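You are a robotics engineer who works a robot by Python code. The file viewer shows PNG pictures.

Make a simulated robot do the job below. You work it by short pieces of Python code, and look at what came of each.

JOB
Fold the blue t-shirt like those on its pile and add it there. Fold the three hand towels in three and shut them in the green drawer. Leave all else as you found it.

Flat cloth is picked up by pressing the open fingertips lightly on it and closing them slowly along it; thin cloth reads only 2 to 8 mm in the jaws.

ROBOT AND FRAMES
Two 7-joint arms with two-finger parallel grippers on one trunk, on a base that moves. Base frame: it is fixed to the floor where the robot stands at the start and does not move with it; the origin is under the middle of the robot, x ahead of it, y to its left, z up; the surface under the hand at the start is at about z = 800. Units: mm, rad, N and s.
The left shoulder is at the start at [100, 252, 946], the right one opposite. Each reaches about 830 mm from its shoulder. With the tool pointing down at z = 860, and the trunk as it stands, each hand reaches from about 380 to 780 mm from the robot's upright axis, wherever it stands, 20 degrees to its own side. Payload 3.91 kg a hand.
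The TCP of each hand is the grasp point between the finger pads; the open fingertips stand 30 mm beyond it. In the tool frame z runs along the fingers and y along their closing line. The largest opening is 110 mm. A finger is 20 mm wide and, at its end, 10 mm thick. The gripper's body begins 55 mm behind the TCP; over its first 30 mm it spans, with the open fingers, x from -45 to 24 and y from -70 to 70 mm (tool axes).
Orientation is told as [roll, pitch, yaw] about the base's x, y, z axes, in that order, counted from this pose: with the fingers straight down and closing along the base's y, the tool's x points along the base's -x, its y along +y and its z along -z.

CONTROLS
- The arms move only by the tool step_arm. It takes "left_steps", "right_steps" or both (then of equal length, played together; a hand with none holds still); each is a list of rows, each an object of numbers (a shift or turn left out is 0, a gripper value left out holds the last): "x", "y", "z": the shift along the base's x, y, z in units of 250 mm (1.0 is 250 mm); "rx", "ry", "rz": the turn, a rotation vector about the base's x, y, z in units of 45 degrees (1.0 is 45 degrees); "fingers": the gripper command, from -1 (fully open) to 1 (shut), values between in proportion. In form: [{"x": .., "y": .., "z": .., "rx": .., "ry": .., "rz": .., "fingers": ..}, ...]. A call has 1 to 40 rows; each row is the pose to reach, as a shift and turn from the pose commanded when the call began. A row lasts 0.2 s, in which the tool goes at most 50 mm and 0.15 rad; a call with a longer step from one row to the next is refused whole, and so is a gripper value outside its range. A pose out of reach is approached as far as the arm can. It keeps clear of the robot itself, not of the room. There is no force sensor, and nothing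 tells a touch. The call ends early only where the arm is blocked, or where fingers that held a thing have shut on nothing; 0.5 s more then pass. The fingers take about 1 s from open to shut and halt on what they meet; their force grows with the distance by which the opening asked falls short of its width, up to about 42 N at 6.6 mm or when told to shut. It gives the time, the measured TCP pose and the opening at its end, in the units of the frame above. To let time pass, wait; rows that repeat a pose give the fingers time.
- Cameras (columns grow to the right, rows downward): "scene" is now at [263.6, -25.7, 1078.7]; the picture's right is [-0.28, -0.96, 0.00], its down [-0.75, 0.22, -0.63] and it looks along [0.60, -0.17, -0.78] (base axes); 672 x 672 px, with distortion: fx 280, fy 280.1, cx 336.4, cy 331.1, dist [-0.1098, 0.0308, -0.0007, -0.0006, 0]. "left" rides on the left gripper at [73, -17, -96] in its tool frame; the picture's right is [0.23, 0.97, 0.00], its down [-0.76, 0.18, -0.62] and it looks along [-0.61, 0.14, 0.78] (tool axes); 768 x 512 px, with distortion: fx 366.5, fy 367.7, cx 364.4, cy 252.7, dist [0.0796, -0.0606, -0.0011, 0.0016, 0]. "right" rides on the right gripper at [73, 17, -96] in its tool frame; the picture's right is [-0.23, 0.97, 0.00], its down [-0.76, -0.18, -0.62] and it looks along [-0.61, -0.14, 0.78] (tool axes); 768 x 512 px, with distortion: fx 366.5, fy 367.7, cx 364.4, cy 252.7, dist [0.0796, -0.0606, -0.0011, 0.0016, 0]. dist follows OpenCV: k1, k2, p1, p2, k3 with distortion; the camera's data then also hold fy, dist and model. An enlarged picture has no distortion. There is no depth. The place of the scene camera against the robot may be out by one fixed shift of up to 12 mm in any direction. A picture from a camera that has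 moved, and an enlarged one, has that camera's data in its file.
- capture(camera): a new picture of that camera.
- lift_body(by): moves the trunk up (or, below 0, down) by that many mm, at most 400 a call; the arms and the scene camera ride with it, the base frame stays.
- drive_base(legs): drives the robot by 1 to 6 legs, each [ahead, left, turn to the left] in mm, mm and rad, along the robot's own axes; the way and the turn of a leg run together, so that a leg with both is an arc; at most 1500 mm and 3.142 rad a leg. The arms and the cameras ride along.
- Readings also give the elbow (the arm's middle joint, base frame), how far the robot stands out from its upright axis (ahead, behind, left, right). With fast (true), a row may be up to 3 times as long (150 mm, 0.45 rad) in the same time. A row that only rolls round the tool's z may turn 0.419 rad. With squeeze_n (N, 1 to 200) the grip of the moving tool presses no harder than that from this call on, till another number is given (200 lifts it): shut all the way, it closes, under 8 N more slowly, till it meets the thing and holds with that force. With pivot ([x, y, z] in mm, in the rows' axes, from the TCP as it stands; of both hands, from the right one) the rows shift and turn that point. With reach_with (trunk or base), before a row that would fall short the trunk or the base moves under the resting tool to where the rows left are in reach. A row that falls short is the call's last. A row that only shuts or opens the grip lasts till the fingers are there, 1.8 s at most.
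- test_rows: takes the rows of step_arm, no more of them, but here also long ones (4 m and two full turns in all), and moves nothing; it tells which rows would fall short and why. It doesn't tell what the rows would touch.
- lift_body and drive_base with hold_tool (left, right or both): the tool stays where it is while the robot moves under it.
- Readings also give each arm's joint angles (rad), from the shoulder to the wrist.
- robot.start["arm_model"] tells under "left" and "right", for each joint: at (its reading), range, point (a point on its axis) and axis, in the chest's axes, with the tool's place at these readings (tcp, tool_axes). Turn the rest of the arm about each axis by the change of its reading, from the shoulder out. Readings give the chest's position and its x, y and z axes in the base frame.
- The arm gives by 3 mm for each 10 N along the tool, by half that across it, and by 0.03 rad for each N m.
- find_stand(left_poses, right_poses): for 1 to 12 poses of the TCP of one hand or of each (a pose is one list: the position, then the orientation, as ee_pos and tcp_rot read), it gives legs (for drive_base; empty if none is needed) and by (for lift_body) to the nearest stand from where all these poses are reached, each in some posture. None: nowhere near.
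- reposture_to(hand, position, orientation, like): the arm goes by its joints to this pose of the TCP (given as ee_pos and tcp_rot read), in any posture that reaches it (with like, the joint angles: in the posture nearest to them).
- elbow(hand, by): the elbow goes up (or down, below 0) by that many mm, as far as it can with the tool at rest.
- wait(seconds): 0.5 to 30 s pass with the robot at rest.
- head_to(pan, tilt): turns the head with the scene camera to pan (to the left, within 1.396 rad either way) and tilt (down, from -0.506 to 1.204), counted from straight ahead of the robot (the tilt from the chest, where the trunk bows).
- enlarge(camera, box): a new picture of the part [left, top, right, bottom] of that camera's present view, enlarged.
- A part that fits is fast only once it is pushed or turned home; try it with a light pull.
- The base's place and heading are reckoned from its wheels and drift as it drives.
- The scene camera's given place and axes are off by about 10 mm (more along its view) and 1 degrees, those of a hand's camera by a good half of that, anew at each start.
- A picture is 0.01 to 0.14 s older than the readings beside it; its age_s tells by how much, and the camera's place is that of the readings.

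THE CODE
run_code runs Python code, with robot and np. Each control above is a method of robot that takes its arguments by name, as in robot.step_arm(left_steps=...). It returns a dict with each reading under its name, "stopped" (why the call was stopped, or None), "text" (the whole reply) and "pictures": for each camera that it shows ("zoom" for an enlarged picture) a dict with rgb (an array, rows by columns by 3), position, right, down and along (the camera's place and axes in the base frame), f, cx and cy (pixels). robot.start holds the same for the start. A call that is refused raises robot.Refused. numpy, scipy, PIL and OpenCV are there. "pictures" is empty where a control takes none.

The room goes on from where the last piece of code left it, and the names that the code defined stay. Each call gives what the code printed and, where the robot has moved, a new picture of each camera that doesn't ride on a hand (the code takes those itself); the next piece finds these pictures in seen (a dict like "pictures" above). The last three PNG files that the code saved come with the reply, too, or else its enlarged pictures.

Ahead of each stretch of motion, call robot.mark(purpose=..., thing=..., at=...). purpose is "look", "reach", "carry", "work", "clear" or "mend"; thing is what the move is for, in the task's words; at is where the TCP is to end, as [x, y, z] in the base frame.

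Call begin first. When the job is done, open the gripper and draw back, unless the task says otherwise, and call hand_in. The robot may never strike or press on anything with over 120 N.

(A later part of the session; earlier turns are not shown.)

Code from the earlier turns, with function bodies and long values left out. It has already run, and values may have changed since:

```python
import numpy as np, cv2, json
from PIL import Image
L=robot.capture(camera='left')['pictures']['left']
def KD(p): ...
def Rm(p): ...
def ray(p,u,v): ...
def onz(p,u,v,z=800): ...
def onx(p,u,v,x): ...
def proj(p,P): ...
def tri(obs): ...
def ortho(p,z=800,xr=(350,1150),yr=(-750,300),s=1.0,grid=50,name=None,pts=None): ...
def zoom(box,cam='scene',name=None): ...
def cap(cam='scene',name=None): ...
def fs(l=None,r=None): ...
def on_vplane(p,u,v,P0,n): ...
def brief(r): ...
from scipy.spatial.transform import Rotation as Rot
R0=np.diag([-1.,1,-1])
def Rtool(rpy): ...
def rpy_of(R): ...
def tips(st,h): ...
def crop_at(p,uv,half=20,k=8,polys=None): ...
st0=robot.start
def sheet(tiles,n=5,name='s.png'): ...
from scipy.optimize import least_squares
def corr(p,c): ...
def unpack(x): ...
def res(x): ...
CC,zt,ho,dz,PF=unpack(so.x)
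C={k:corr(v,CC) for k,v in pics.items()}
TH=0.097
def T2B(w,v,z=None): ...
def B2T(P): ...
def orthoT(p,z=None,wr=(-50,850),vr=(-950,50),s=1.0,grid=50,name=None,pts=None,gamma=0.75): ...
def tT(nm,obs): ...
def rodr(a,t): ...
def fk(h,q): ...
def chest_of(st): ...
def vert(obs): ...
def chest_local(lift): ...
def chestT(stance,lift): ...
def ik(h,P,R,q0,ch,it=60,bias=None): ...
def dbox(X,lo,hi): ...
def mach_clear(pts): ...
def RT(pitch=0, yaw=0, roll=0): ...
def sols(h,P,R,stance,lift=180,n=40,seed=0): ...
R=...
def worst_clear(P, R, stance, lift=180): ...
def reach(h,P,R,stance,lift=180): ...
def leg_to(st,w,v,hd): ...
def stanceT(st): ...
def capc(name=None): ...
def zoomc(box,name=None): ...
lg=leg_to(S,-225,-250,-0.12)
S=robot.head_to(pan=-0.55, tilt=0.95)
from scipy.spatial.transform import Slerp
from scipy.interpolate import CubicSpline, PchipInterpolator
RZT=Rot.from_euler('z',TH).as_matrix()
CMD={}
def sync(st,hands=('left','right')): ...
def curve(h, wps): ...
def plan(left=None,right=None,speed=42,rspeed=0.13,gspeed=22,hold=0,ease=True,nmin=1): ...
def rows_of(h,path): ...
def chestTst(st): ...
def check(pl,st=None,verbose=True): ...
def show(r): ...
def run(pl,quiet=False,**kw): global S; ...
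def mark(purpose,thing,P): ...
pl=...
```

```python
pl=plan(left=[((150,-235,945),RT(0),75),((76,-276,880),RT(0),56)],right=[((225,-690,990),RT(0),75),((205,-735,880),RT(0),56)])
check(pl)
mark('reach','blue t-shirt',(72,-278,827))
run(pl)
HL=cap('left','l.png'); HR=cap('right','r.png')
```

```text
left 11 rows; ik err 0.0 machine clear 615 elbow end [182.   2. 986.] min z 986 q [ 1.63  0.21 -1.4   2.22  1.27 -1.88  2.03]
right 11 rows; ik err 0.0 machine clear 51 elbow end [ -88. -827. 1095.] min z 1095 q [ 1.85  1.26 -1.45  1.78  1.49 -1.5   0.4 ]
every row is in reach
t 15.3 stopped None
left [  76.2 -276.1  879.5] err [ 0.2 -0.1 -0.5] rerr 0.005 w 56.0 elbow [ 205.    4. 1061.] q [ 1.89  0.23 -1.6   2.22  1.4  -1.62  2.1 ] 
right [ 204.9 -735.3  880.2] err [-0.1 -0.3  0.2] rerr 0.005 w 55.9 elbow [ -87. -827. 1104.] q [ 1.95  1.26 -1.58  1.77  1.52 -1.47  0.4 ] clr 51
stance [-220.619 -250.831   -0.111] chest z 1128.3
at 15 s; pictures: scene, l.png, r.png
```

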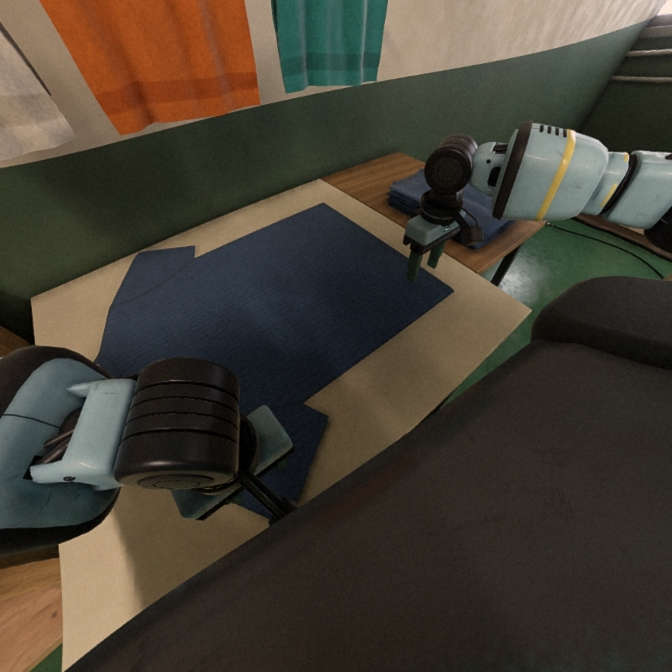

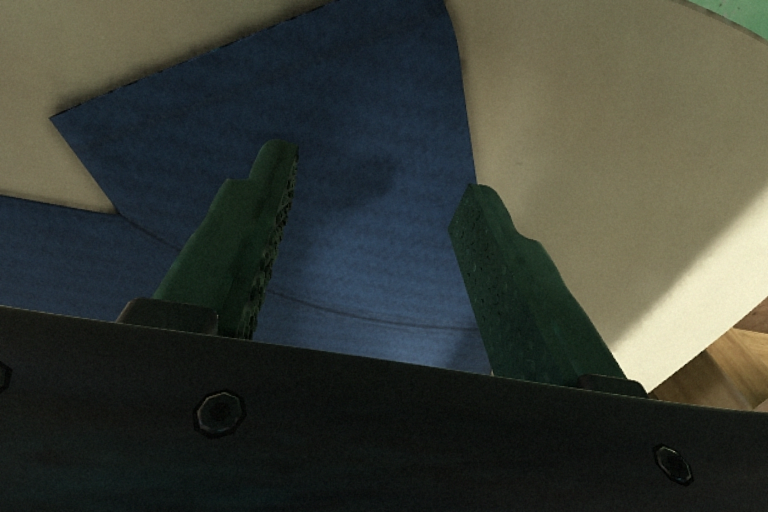

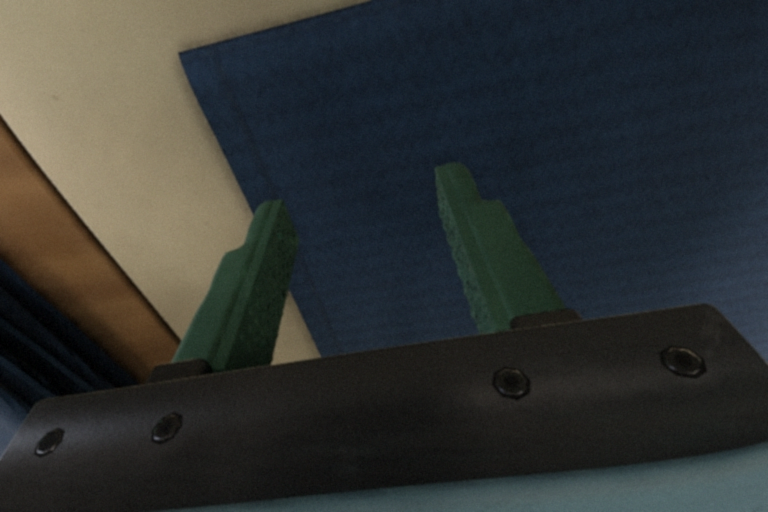

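```python
tiles=[]
for p,st,h in [(L,st0,'left'),(HL,S,'left'),(R,st0,'right'),(HR,S,'right')]:
    if not isinstance(p,dict): continue
    for f in tips(st,h):
        uv=proj(p,f); c=uv.mean(0); t=crop_at(p,c,half=50,k=3,polys=[uv]); cv2.putText(t,f'{h} {c[0]:.0f},{c[1]:.0f}',(2,12),0,.45,(255,255,255),1); tiles.append(t)
sheet(tiles,n=4)
for nm,p,uv,uv2 in [('hem',HR,(179,53),(454.5,291)),('slvLo',HL,(50,118),(328,416.5)),('pit',HL,(118,213),(303,404))]:
    X,r=tri([(p,*uv),(C['st1'],*uv2)]); print(nm,B2T(X),r,B2T(onz(p,*uv,z=800)),B2T(onz(C['st1'],*uv2,z=800)))
```

```text
hem [ 146.783 -800.073  802.66 ] [np.float64(0.8197074711137446), np.float64(0.819707471113897)] [ 146.29  -801.776  800.   ] [ 148.512 -802.402  800.   ]
slvLo [  89.962 -403.955  821.248] [np.float64(6.168209932377636), np.float64(6.168209932377787)] [  94.741 -420.791  800.   ] [ 102.259 -405.848  800.   ]
pit [ 135.616 -387.23   814.835] [np.float64(5.110191672430163), np.float64(5.110191672430177)] [ 142.748 -398.812  800.   ] [ 145.675 -386.213  800.   ]
at 15 s; pictures: s.png
```

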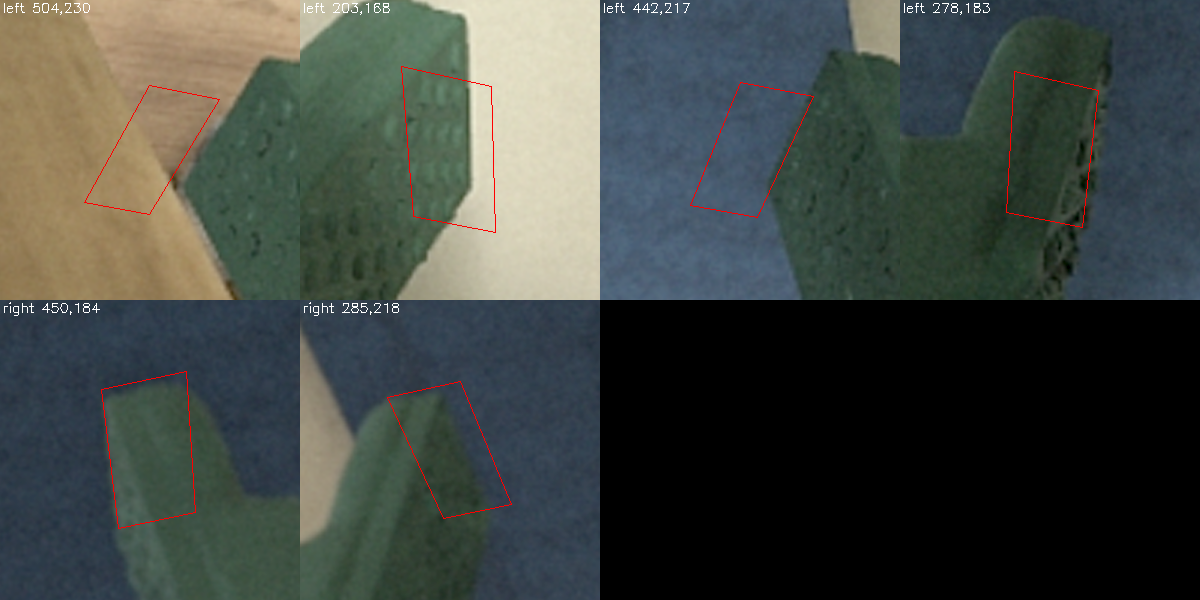

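```python
def tp(p,st,h,i,k,tile_xy,off):
    f=tips(st,h)[i]; c=proj(p,f).mean(0); return (p,f[0 if k==0 else 3],c+(np.array(tile_xy)-off-150)/3)
hob={'left':[tp(L,st0,'left',0,0,(262,60),(0,0)),tp(L,st0,'left',0,1,(183,186),(0,0)),tp(L,st0,'left',1,0,(468,22),(300,0)),tp(L,st0,'left',1,1,(471,188),(300,0)),
 tp(HL,S,'left',0,0,(831,50),(600,0)),tp(HL,S,'left',0,1,(768,190),(600,0)),tp(HL,S,'left',1,0,(1112,35),(900,0))],
 'right':[tp(HR,S,'right',0,0,(103,398),(0,300)),tp(HR,S,'right',1,0,(440,392),(300,300)),tp(HR,S,'right',1,1,(489,520),(300,300))]}
fob={'left':[(HL,(50,118),(328,416.5)),(HL,(118,213),(303,404))],'right':[(HR,(179,53),(454.5,291))]}
HC={}
for h in ('left','right'):
    def rs(x):
        c=np.r_[x[:6],0,0,0]; r=[(proj(corr(p,c),P)[0]-uv)/1.5 for p,P,uv in hob[h]]
        for p,uv,uv2 in fob[h]: r.append((onz(corr(p,c),*uv,z=x[6])-onz(C['st1'],*uv2,z=x[6]))[:2]/2.5)
        r+= [x[:3]/0.012,x[3:6]/5,[(x[6]-800)/5]]; return np.concatenate(r)
    so=least_squares(rs,np.r_[np.zeros(6),800],x_scale=[.01]*3+[5]*4); HC[h]=np.r_[so.x[:6],0,0,0]; print(h,so.x,np.sqrt(np.mean(so.fun**2)))
def caph(h,name=None): return corr(cap(h,name),HC[h])
a=orthoT(corr(HL,HC['left']),wr=(-20,260),vr=(-450,-150),s=2,pts=[(72,-278+28),(72,-278-28)])
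b=orthoT(corr(HR,HC['right']),wr=(80,360),vr=(-900,-600),s=2,pts=[(168,-752+28),(168,-752-28)])
Image.fromarray(np.hstack([a,b])).save('o1.png')
```

```text
left [  0.012  -0.005   0.003  -6.336  -0.677  19.897 805.75 ] 1.1898225002584357
right [ -0.003  -0.002   0.005   1.023  -2.001   6.226 803.447] 0.5389927524132883
at 15 s; pictures: o1.png
```

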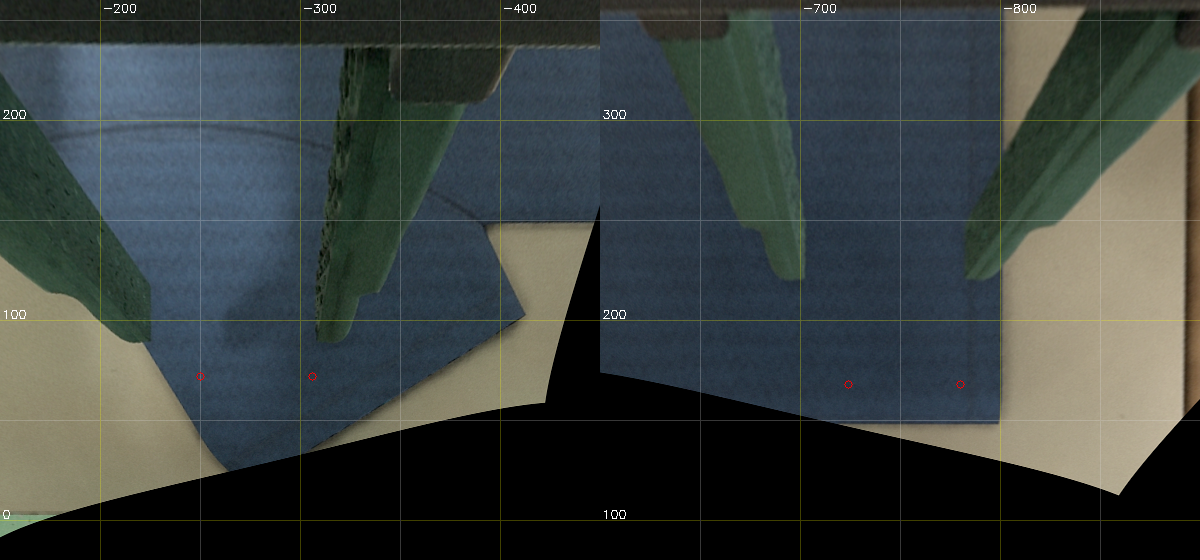

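```python
robot.mark(purpose='look', thing='gap between the right elbow and the grinder', at=S['right_ee_pos'])
S=robot.head_to(pan=-1.39, tilt=0.45)
C['m3']=capc(); print(C['m3']['position'])
```

```text
[ 408.237 -202.649 1299.332]
at 17 s; pictures: scene
```

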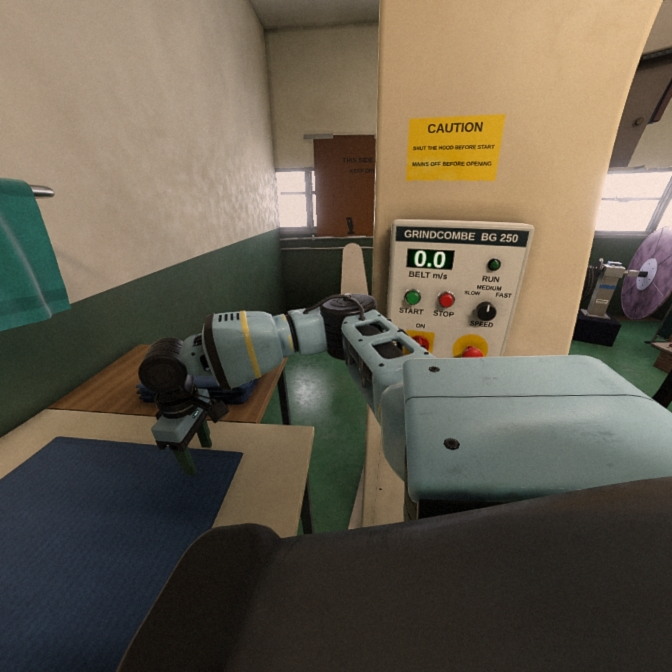

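```python
C['m4']=zoomc([330,180,560,410],'z.png')
tT('panel TL',[('m3',395,221),('mach0',83,144)])
tT('panel TR',[('m3',534,225),('mach0',510,58)])
tT('start',[('m3',412,298),('mach0',116,387)])
tT('stop',[('m3',447,300),('mach0',202,389)])
tT('run',[('m3',494,265),('mach0',356,239)])
tT('knob',[('m3',487,311),('mach0',309,408)])
tT('estop',[('m3',473,355),('mach0',258,556)])
X=vert([('m3',378,50),('m3',373,250),('right0',377,240),('mach0',58,100),('mach1',330,235),('mach1',200,445)]); print('column corner',B2T(X))
```

```text
panel TL [-170. -965. 1265.] [0.2 0.2]
panel TR [-417. -915. 1266.] [0.6 0.6]
start [-214. -941. 1117.] [3. 3.]
stop [-282. -930. 1116.] [0.2 0.2]
run [-360. -918. 1192.] [1.6 1.6]
knob [-357. -905. 1102.] [0.1 0.1]
estop [-346. -901. 1005.] [0.5 0.5]
column corner [ -134.577 -1051.988]
at 17 s; pictures: z.png
```

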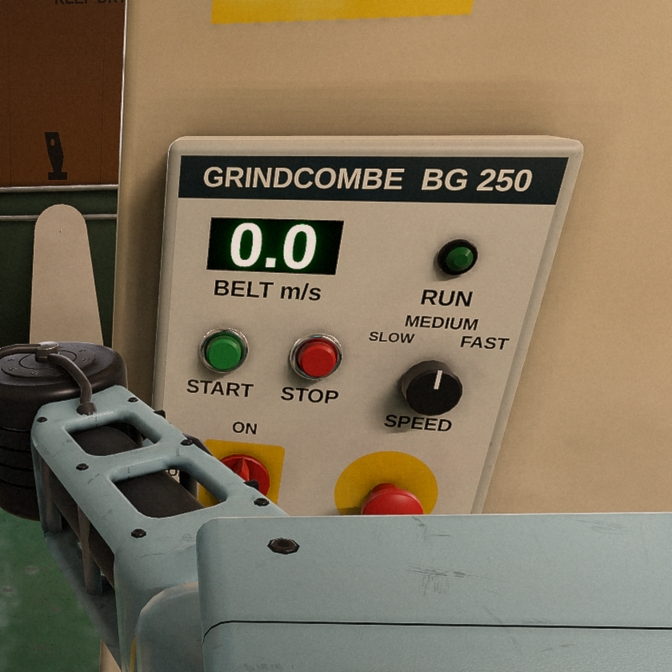

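```python
PC=np.array([-170.,-962.])
S=robot.head_to(pan=-0.5, tilt=0.9)
mark('reach','blue t-shirt',(74,-280,829))
pl=plan(left=[((75,-280,850),),((74,-281,831),)],right=[((172,-750,850),),((170,-751,831),)],speed=25)
check(pl); run(pl)
```

```text
left 5 rows; ik err 0.0 machine clear 638 elbow end [ 199.    1. 1033.] min z 1033 q [ 1.82  0.22 -1.7   2.17  1.27 -1.56  2.08]
right 5 rows; ik err 0.0 machine clear 45 elbow end [-117. -834. 1097.] min z 1097 q [ 1.87  1.35 -1.64  1.83  1.46 -1.33  0.38]
every row is in reach
t 19.9 stopped None
left [  74.1 -281.3  832.4] err [ 0.1 -0.3  1.4] rerr 0.004 w 56.0 elbow [ 199.    1. 1032.] q [ 1.81  0.22 -1.69  2.17  1.27 -1.57  2.08] 
right [ 170.1 -751.4  830.8] err [ 0.1 -0.4 -0.2] rerr 0.005 w 55.9 elbow [-117. -834. 1095.] q [ 1.84  1.35 -1.61  1.83  1.46 -1.34  0.38] clr 46
stance [-220.519 -250.841   -0.111] chest z 1128.3
at 20 s; pictures: scene
```

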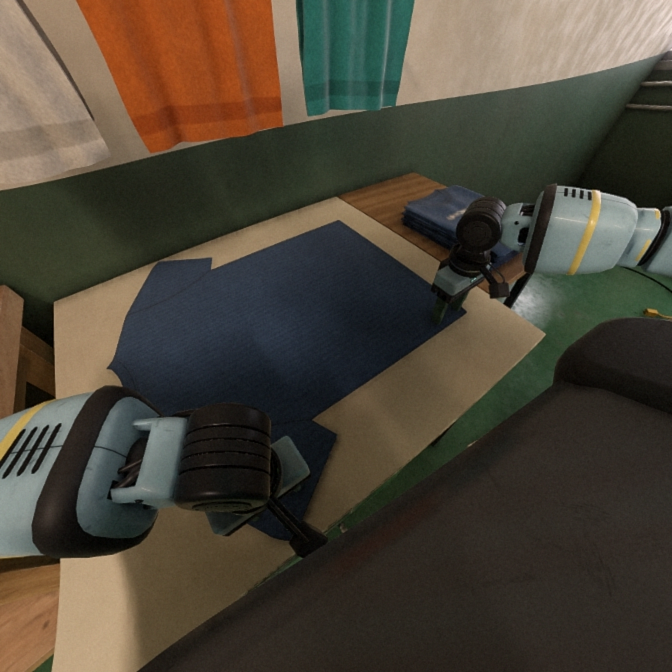

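```python
pl=plan(left=[((74,-281,829.5),)],right=[((170,-751,826.5),)],speed=25)
run(pl)
HL=caph('left','l.png'); HR=caph('right','r.png')
```

```text
t 20.2 stopped None
left [  74.2 -281.5  832.2] err [ 0.2 -0.5  2.7] rerr 0.005 w 55.9 elbow [ 199.    1. 1032.] q [ 1.81  0.22 -1.69  2.17  1.27 -1.57  2.08] 
right [ 170.  -751.3  828.5] err [ 0.  -0.3  2. ] rerr 0.003 w 55.9 elbow [-117. -834. 1095.] q [ 1.84  1.35 -1.61  1.82  1.46 -1.33  0.38] clr 46
stance [-220.619 -250.831   -0.111] chest z 1128.4
at 20 s; pictures: scene, l.png, r.png
```

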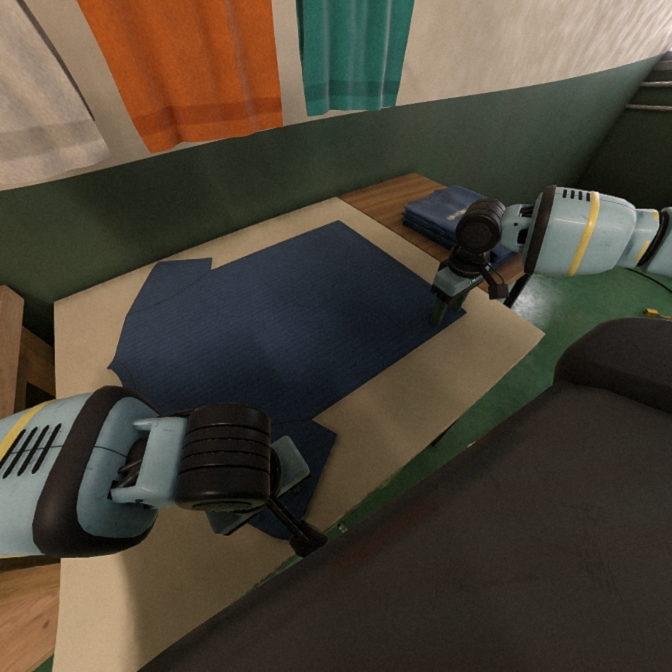

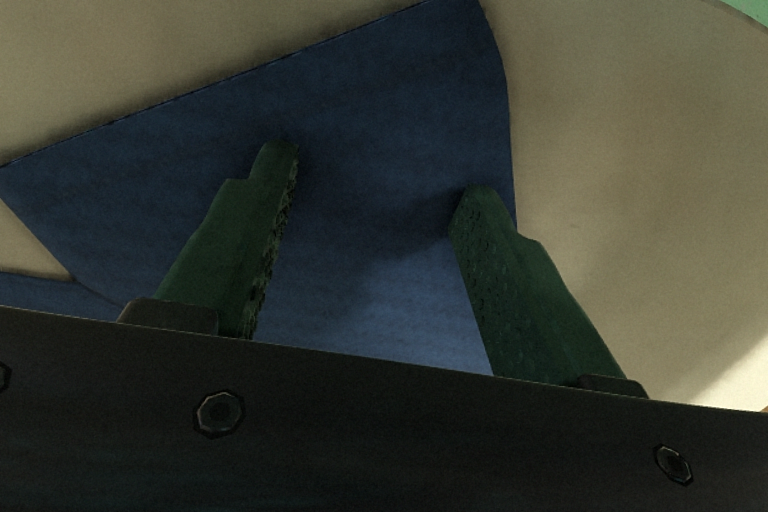

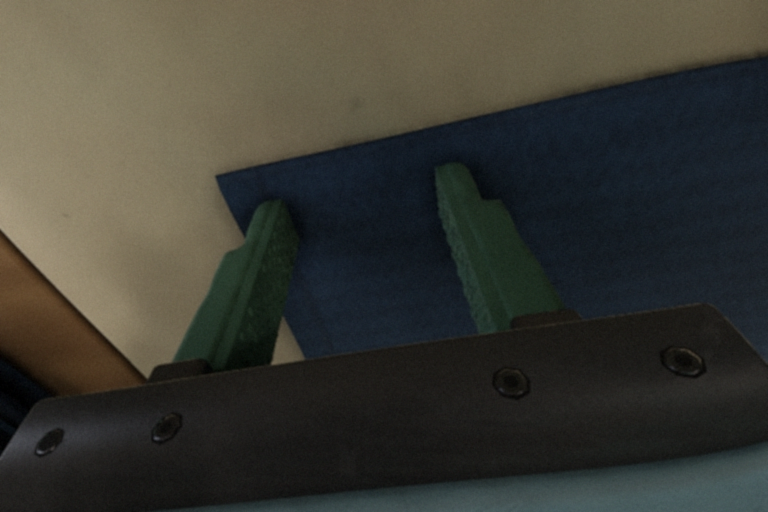

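```python
pl=plan(left=[((74,-281,829.5),None,0)],right=[((170,-729,826.0),None,0)],gspeed=7,ease=False,hold=1)
run(pl)
HL=caph('left','l.png'); HR=caph('right','r.png')
```

```text
t 22.5 stopped None
left [  73.8 -281.8  832.1] err [-0.2 -0.8  2.6] rerr 0.009 w 6.2 elbow [ 198.    2. 1032.] q [ 1.8   0.22 -1.7   2.17  1.26 -1.56  2.07] 
right [ 170.1 -729.   828.6] err [ 0.1 -0.   2.6] rerr 0.008 w 6.1 elbow [-111. -833. 1097.] q [ 1.86  1.33 -1.65  1.88  1.44 -1.32  0.45] clr 50
stance [-220.619 -250.831   -0.111] chest z 1130.2
at 22 s; pictures: scene, l.png, r.png
```

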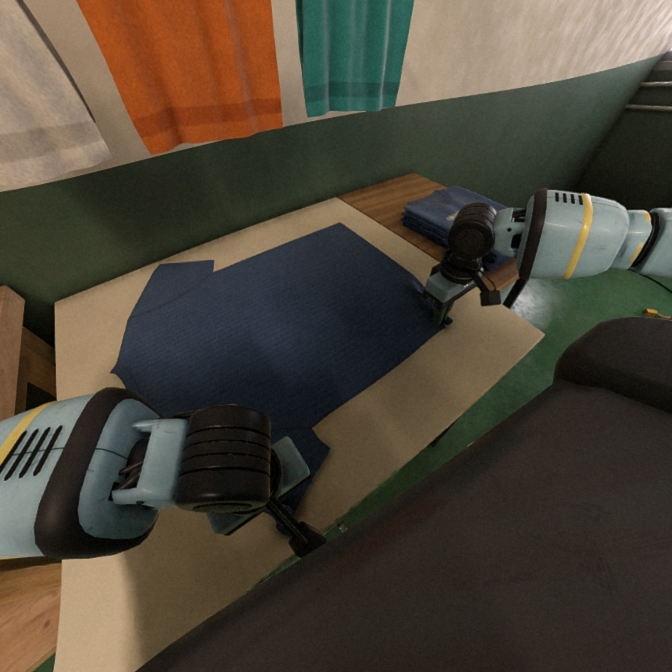

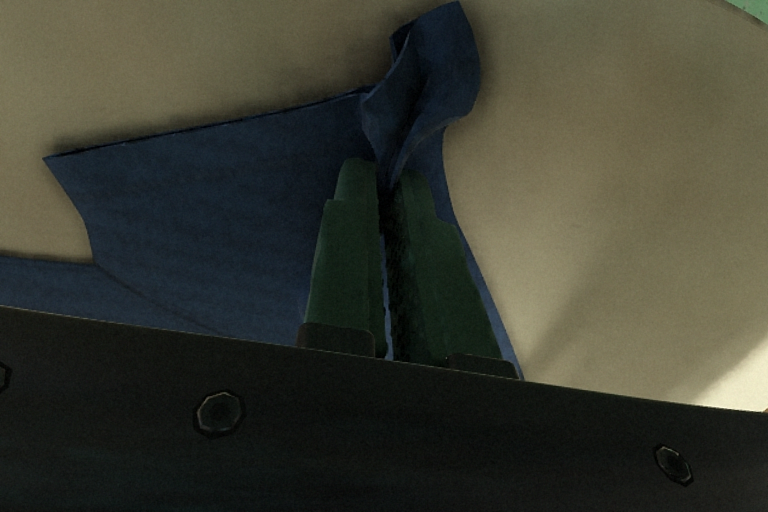

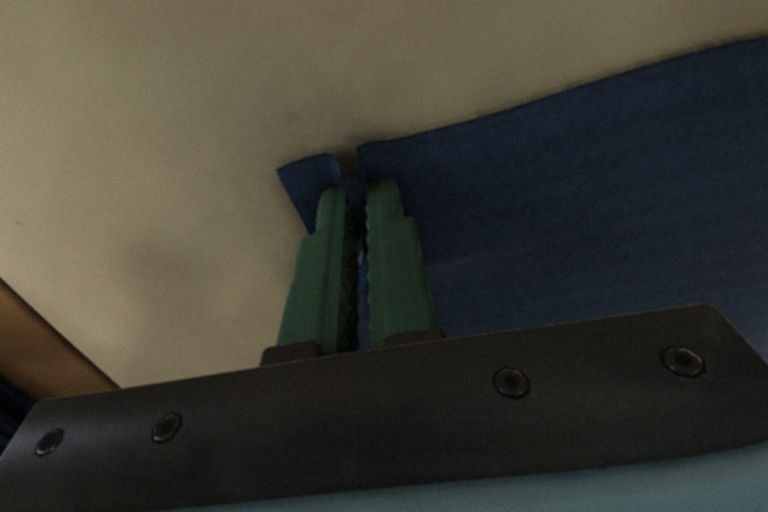

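```python
c=zoomc([60,150,520,610],'z.png'); orthoT(c,z=801,name='o1.png',s=1.1);
```

```text
at 22 s; pictures: z.png, o1.png
```

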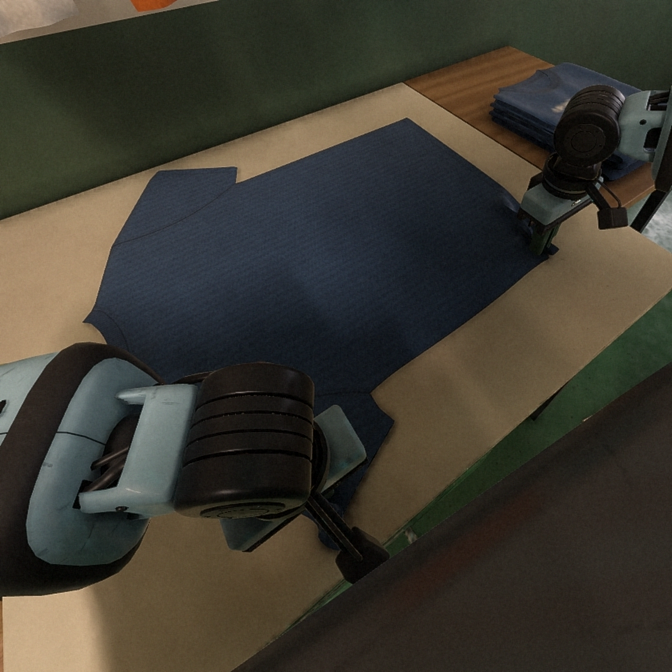

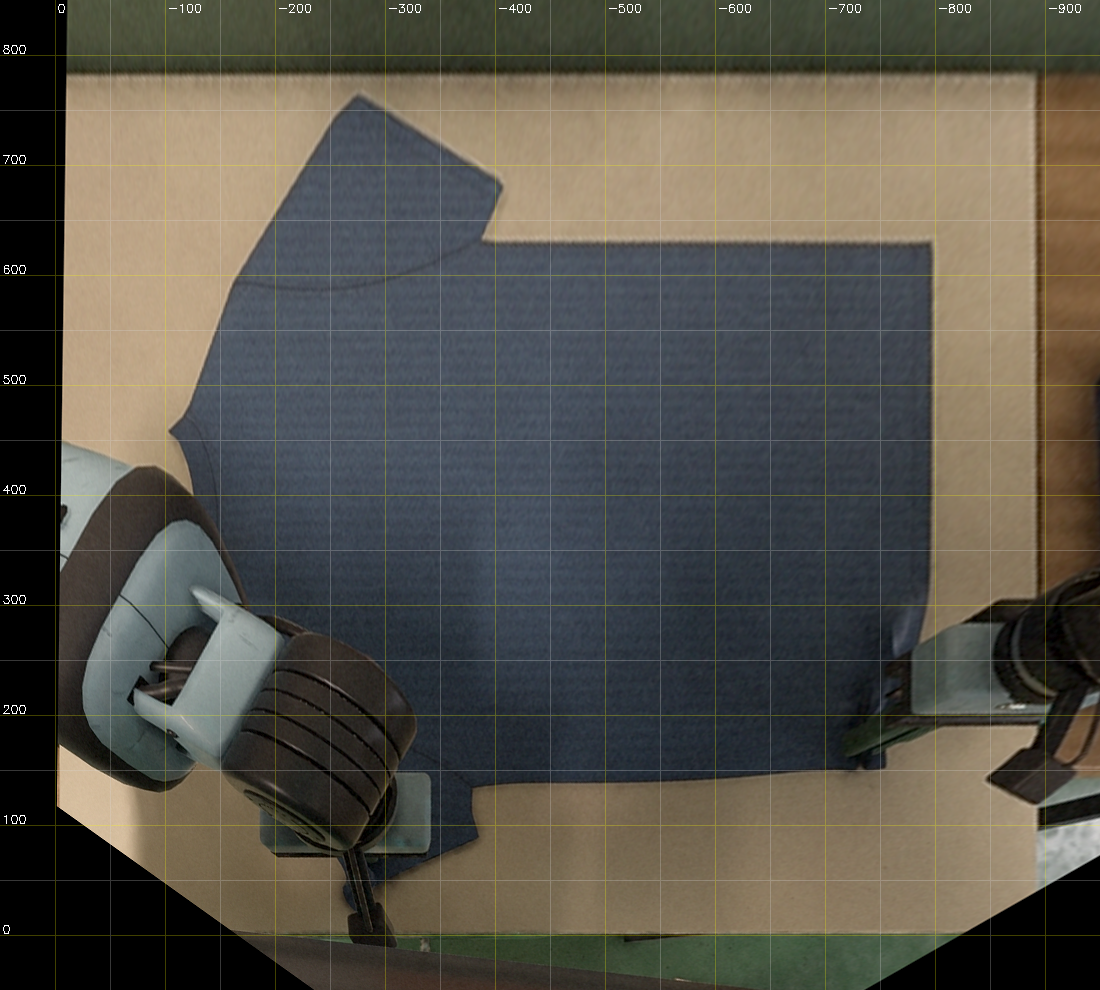

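```python
def arc(P0,P1,H,R0_,R1_,n=8,g=None):
    P0=np.array(P0,float);P1=np.array(P1,float); sl=Slerp([0,1],Rot.from_matrix([R0_,R1_])); out=[]
    for i in range(1,n+1):
        a=np.pi*i/n; s=(1-np.cos(a))/2; s=0.75*s+0.25*i/n
        P=P0+(P1-P0)*s; P[2]+=H*np.sin(a); out.append((P,sl(i/n).as_matrix(),g))
    return out
pl=plan(left=arc((74,-281,832),(398,-283,846),125,RT(0),RT(-0.15)),right=arc((170,-729,829),(304,-731,841),55,RT(0),RT(-0.4)),speed=28)
check(pl)
mark('work','blue t-shirt',(398,-283,846))
run(pl)
c=zoomc([60,150,520,610],'z.png'); orthoT(c,z=803,name='o1.png',s=1.1);
```

```text
left 18 rows; ik err 0.0 machine clear 639 elbow end [ 196.  -80. 1067.] min z 1038 q [ 1.89 -0.02 -1.51  0.68  1.53 -1.58  0.81]
right 18 rows; ik err 0.0 machine clear 53 elbow end [  76. -715. 1077.] min z 1077 q [ 1.92  0.65 -1.66  0.81  1.62 -1.77  0.05]
every row is in reach
t 26.5 stopped None
left [ 397.4 -283.   846.8] err [-0.6 -0.   0.8] rerr 0.008 w 4.3 elbow [ 197.  -77. 1064.] q [ 1.88 -0.01 -1.49  0.71  1.5  -1.59  0.83] 
right [ 304.6 -731.   841.5] err [0.6 0.  0.5] rerr 0.002 w 3.7 elbow [  77. -715. 1077.] q [ 1.92  0.65 -1.64  0.81  1.62 -1.77  0.05] clr 256
stance [-220.619 -250.831   -0.111] chest z 1129.9
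at 27 s; pictures: scene, z.png, o1.png
```

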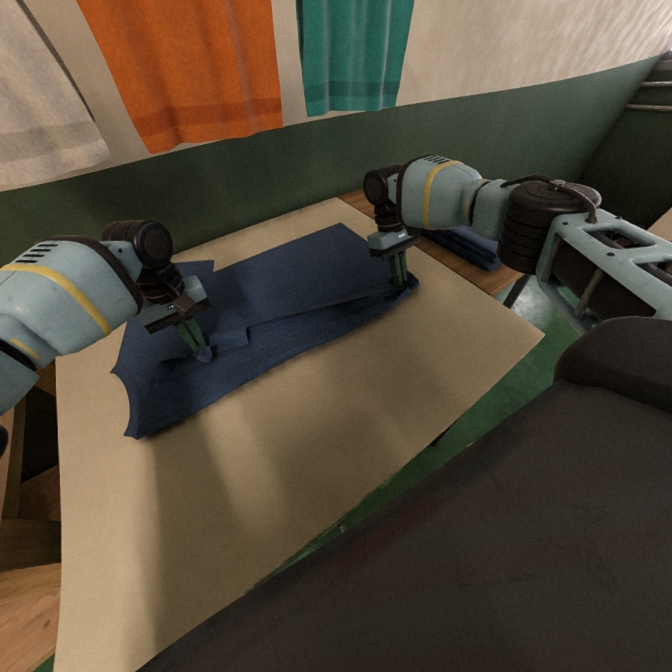

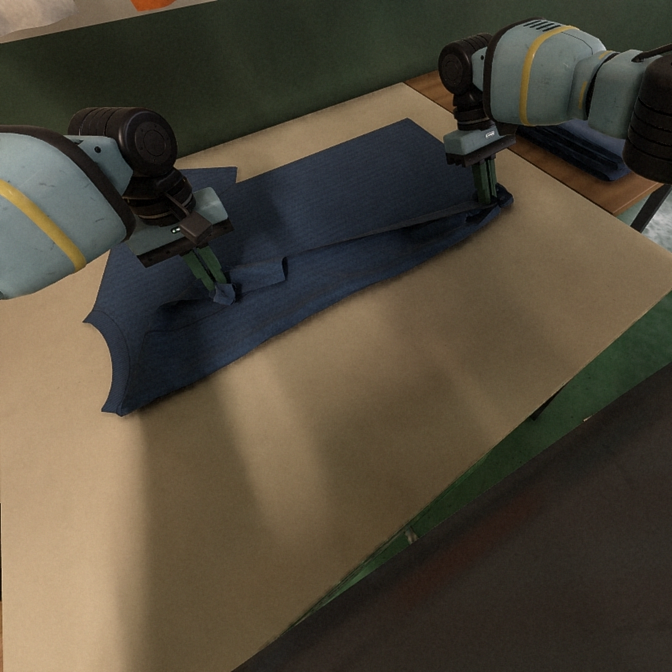

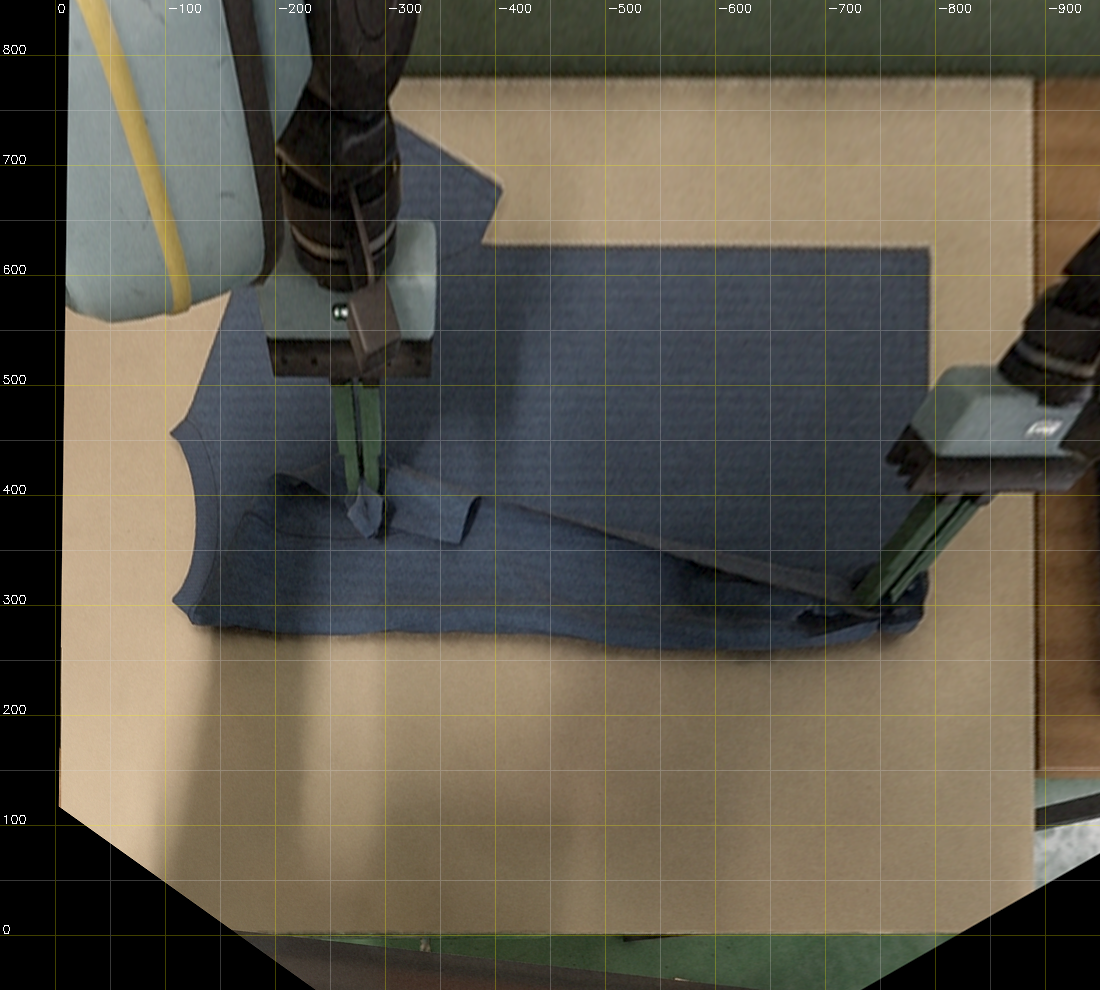

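```python
HL=caph('left','l.png'); HR=caph('right','r.png')
c=zoomc([320,220,440,340],'z.png')
```

```text
at 27 s; pictures: l.png, r.png, z.png
```

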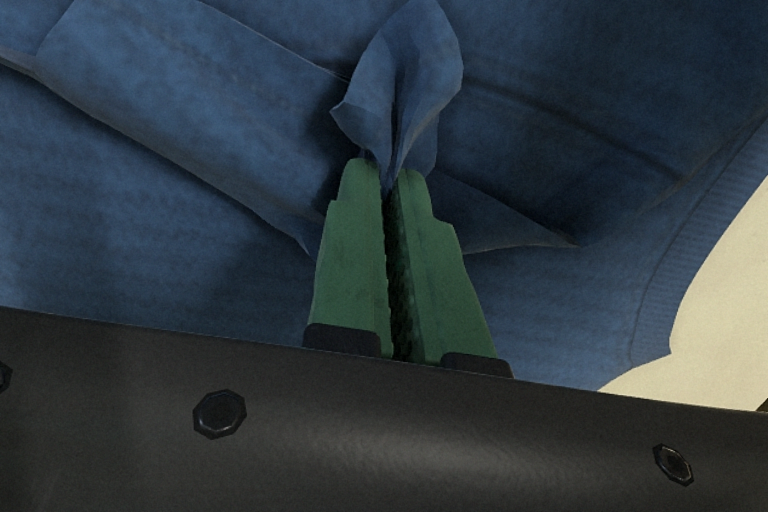

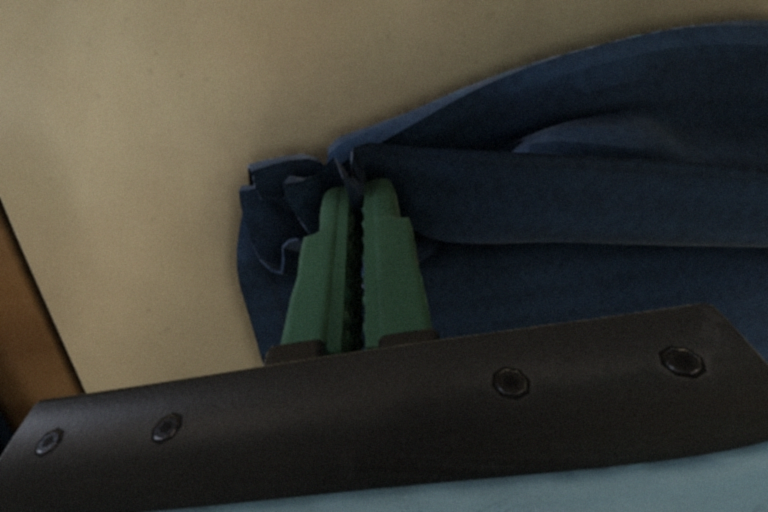

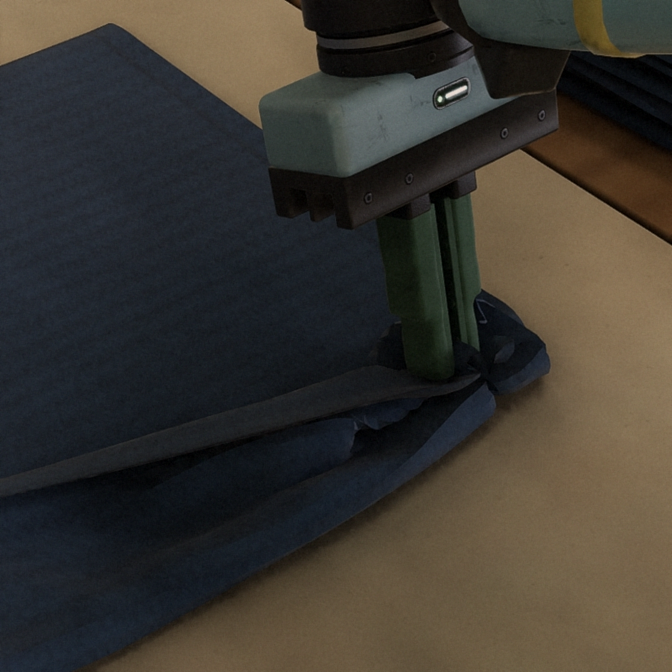

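```python
mark('mend','blue t-shirt',(70,-281,832))
la=arc((398,-283,846),(72,-281,836),110,RT(-0.15),RT(0)); ra=arc((304,-731,841),(160,-731,833),50,RT(-0.4),RT(0))
pl=plan(left=la+[((70,-281,831),)],right=ra+[((158,-731,827.5),)],speed=32)
check(pl); run(pl,quiet=True)
pl=plan(left=[((70,-281,831),None,56)],right=[((158,-752,827.5),None,56)],gspeed=9,ease=False)
run(pl)
HL=caph('left','l.png'); HR=caph('right','r.png')
c=zoomc([60,150,520,610]); orthoT(c,z=801,name='o1.png',s=1.1);
```

```text
left 15 rows; ik err 0.0 machine clear 637 elbow end [ 195.    1. 1022.] min z 1022 q [ 1.77  0.22 -1.67  2.17  1.24 -1.6   2.08]
right 15 rows; ik err 0.0 machine clear 43 elbow end [-122. -835. 1097.] min z 1080 q [ 1.85  1.36 -1.64  1.91  1.43 -1.32  0.45]
every row is in reach
t 32.1 stopped None
left [  69.1 -281.1  832.7] err [-0.9 -0.1  1.7] rerr 0.008 w 55.6 elbow [ 198.    0. 1032.] q [ 1.8   0.22 -1.7   2.18  1.26 -1.57  2.09] 
right [ 158.  -751.1  829. ] err [0.  0.9 1.5] rerr 0.005 w 56.2 elbow [-128. -836. 1098.] q [ 1.83  1.38 -1.62  1.87  1.44 -1.32  0.39] clr 38
stance [-220.519 -250.841   -0.111] chest z 1129.8
at 32 s; pictures: scene, l.png, r.png, o1.png
```

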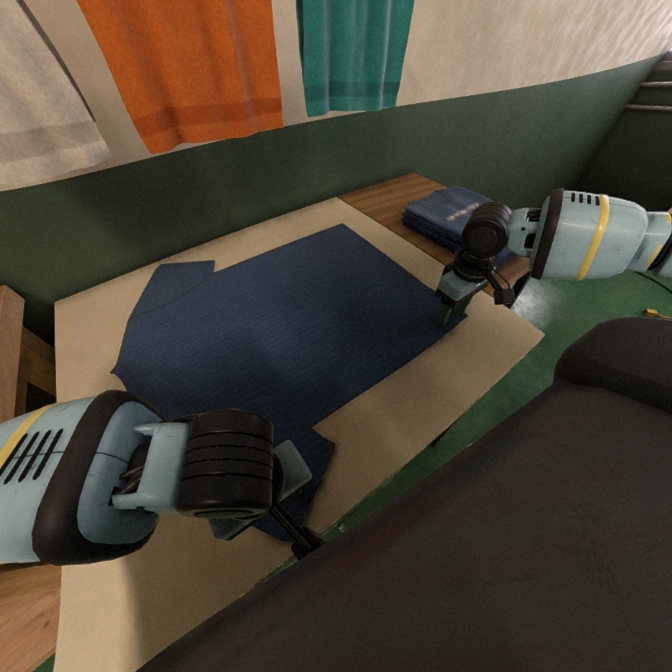

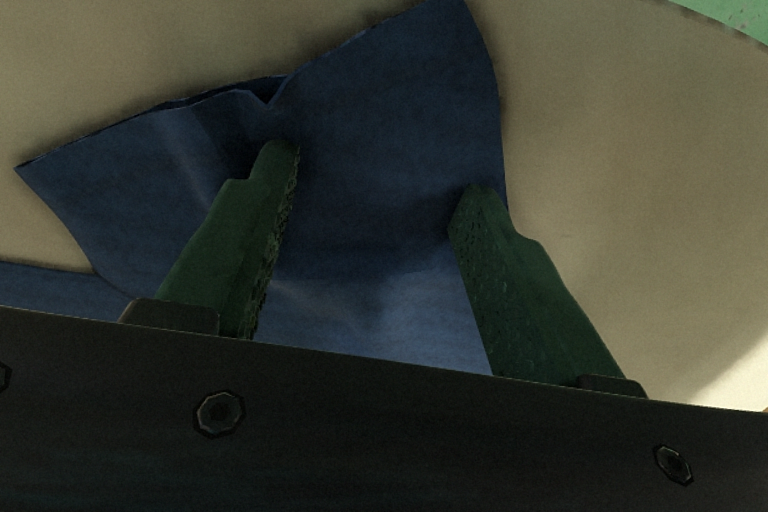

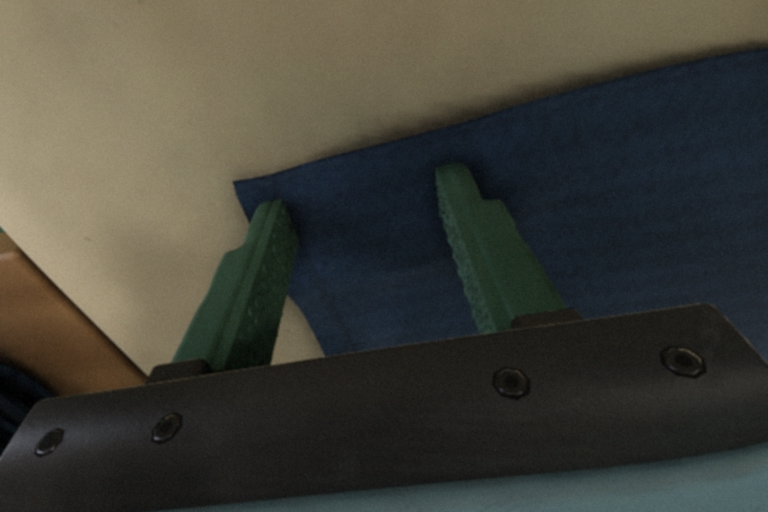

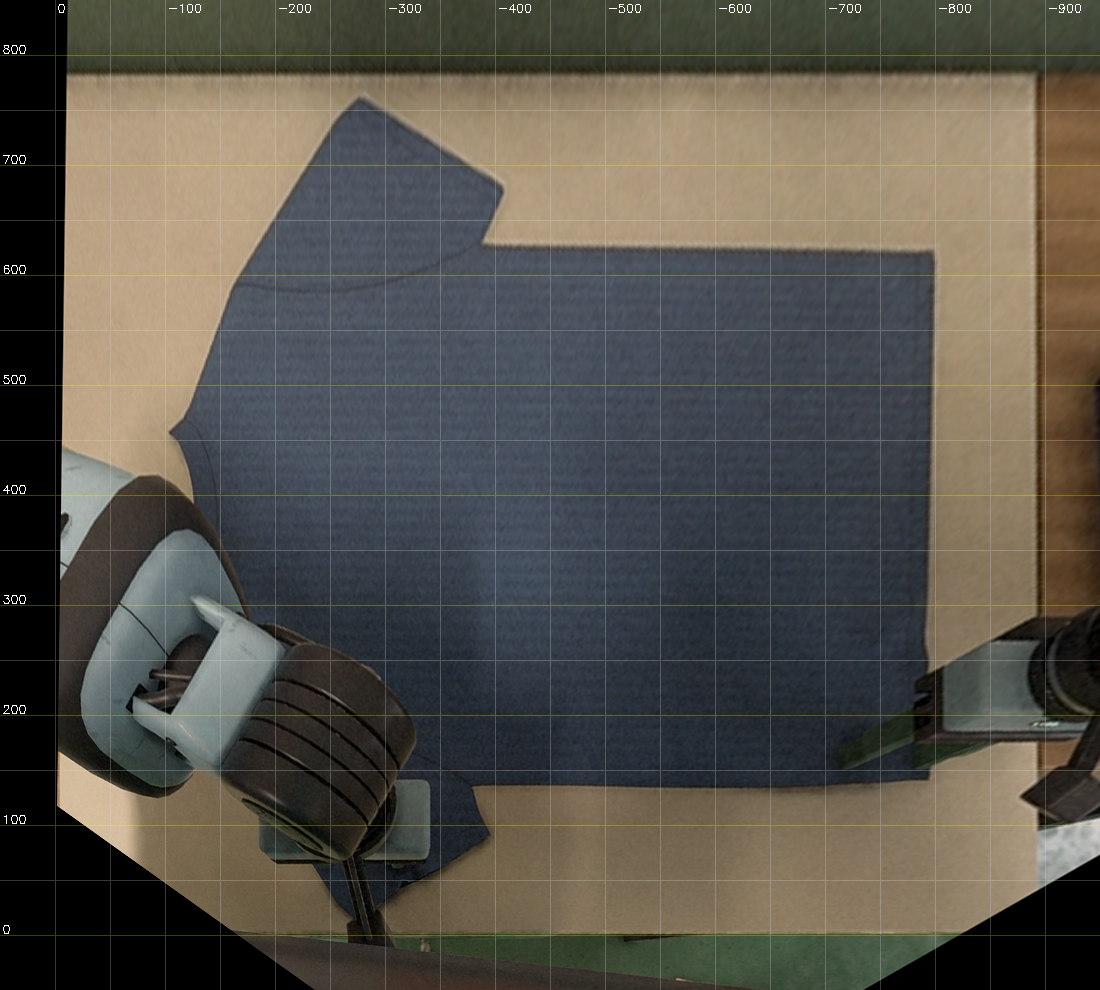

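```python
def RX(pitch=0,yaw=0,roll=0):
    # yaw first, then lean in table axes (pitch>0: fingers point away; roll>0: fingers point left)
    return Rot.from_euler('x',roll).as_matrix()@Rot.from_euler('y',-pitch).as_matrix()@Rot.from_euler('z',yaw).as_matrix()@R0
H=np.pi/2
mark('reach','blue t-shirt',(44,-277,830))
pl=plan(left=[((69,-281,850),RX(0,-0.05),54),((48,-278,852),RX(0,-H+0.25),38),((44,-277,840),RX(0,-H),36)],
        right=[((158,-752,847),RX(0,0.05),54),((158,-770,849),RX(0.06,H-0.25),44),((157,-772,837),RX(0.07,H),42)],speed=25,rspeed=0.14)
check(pl); run(pl)
HL=caph('left','l.png'); HR=caph('right','r.png')
a=orthoT(HL,z=801,wr=(-60,220),vr=(-450,-150),s=2,pts=[(44+18,-277),(44-18,-277)])
b=orthoT(HR,z=799,wr=(20,300),vr=(-900,-600),s=2,pts=[(157+21,-772),(157-21,-772)])
Image.fromarray(np.hstack([a,b])).save('o1.png')
```

```text
left 14 rows; ik err 0.0 machine clear 631 elbow end [ 206.  -18. 1073.] min z 1038 q [ 1.94  0.16 -1.8   2.25  1.32 -1.46  0.65]
right 14 rows; ik err 0.0 machine clear 26 elbow end [-148. -838. 1104.] min z 1100 q [ 1.85  1.44 -1.62  1.87  1.44 -1.26 -1.24]
every row is in reach
t 35.2 stopped None
left [  43.8 -277.2  840.4] err [-0.2 -0.2  0.4] rerr 0.003 w 37.6 elbow [ 206.  -17. 1071.] q [ 1.93  0.17 -1.79  2.25  1.32 -1.46  0.65] 
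right [ 157.2 -772.3  836.9] err [ 0.2 -0.3 -0.1] rerr 0.002 w 43.1 elbow [-147. -839. 1104.] q [ 1.87  1.44 -1.64  1.87  1.44 -1.26 -1.24] clr 25
stance [-220.519 -250.841   -0.111] chest z 1129.9
at 35 s; pictures: scene, l.png, r.png, o1.png
```

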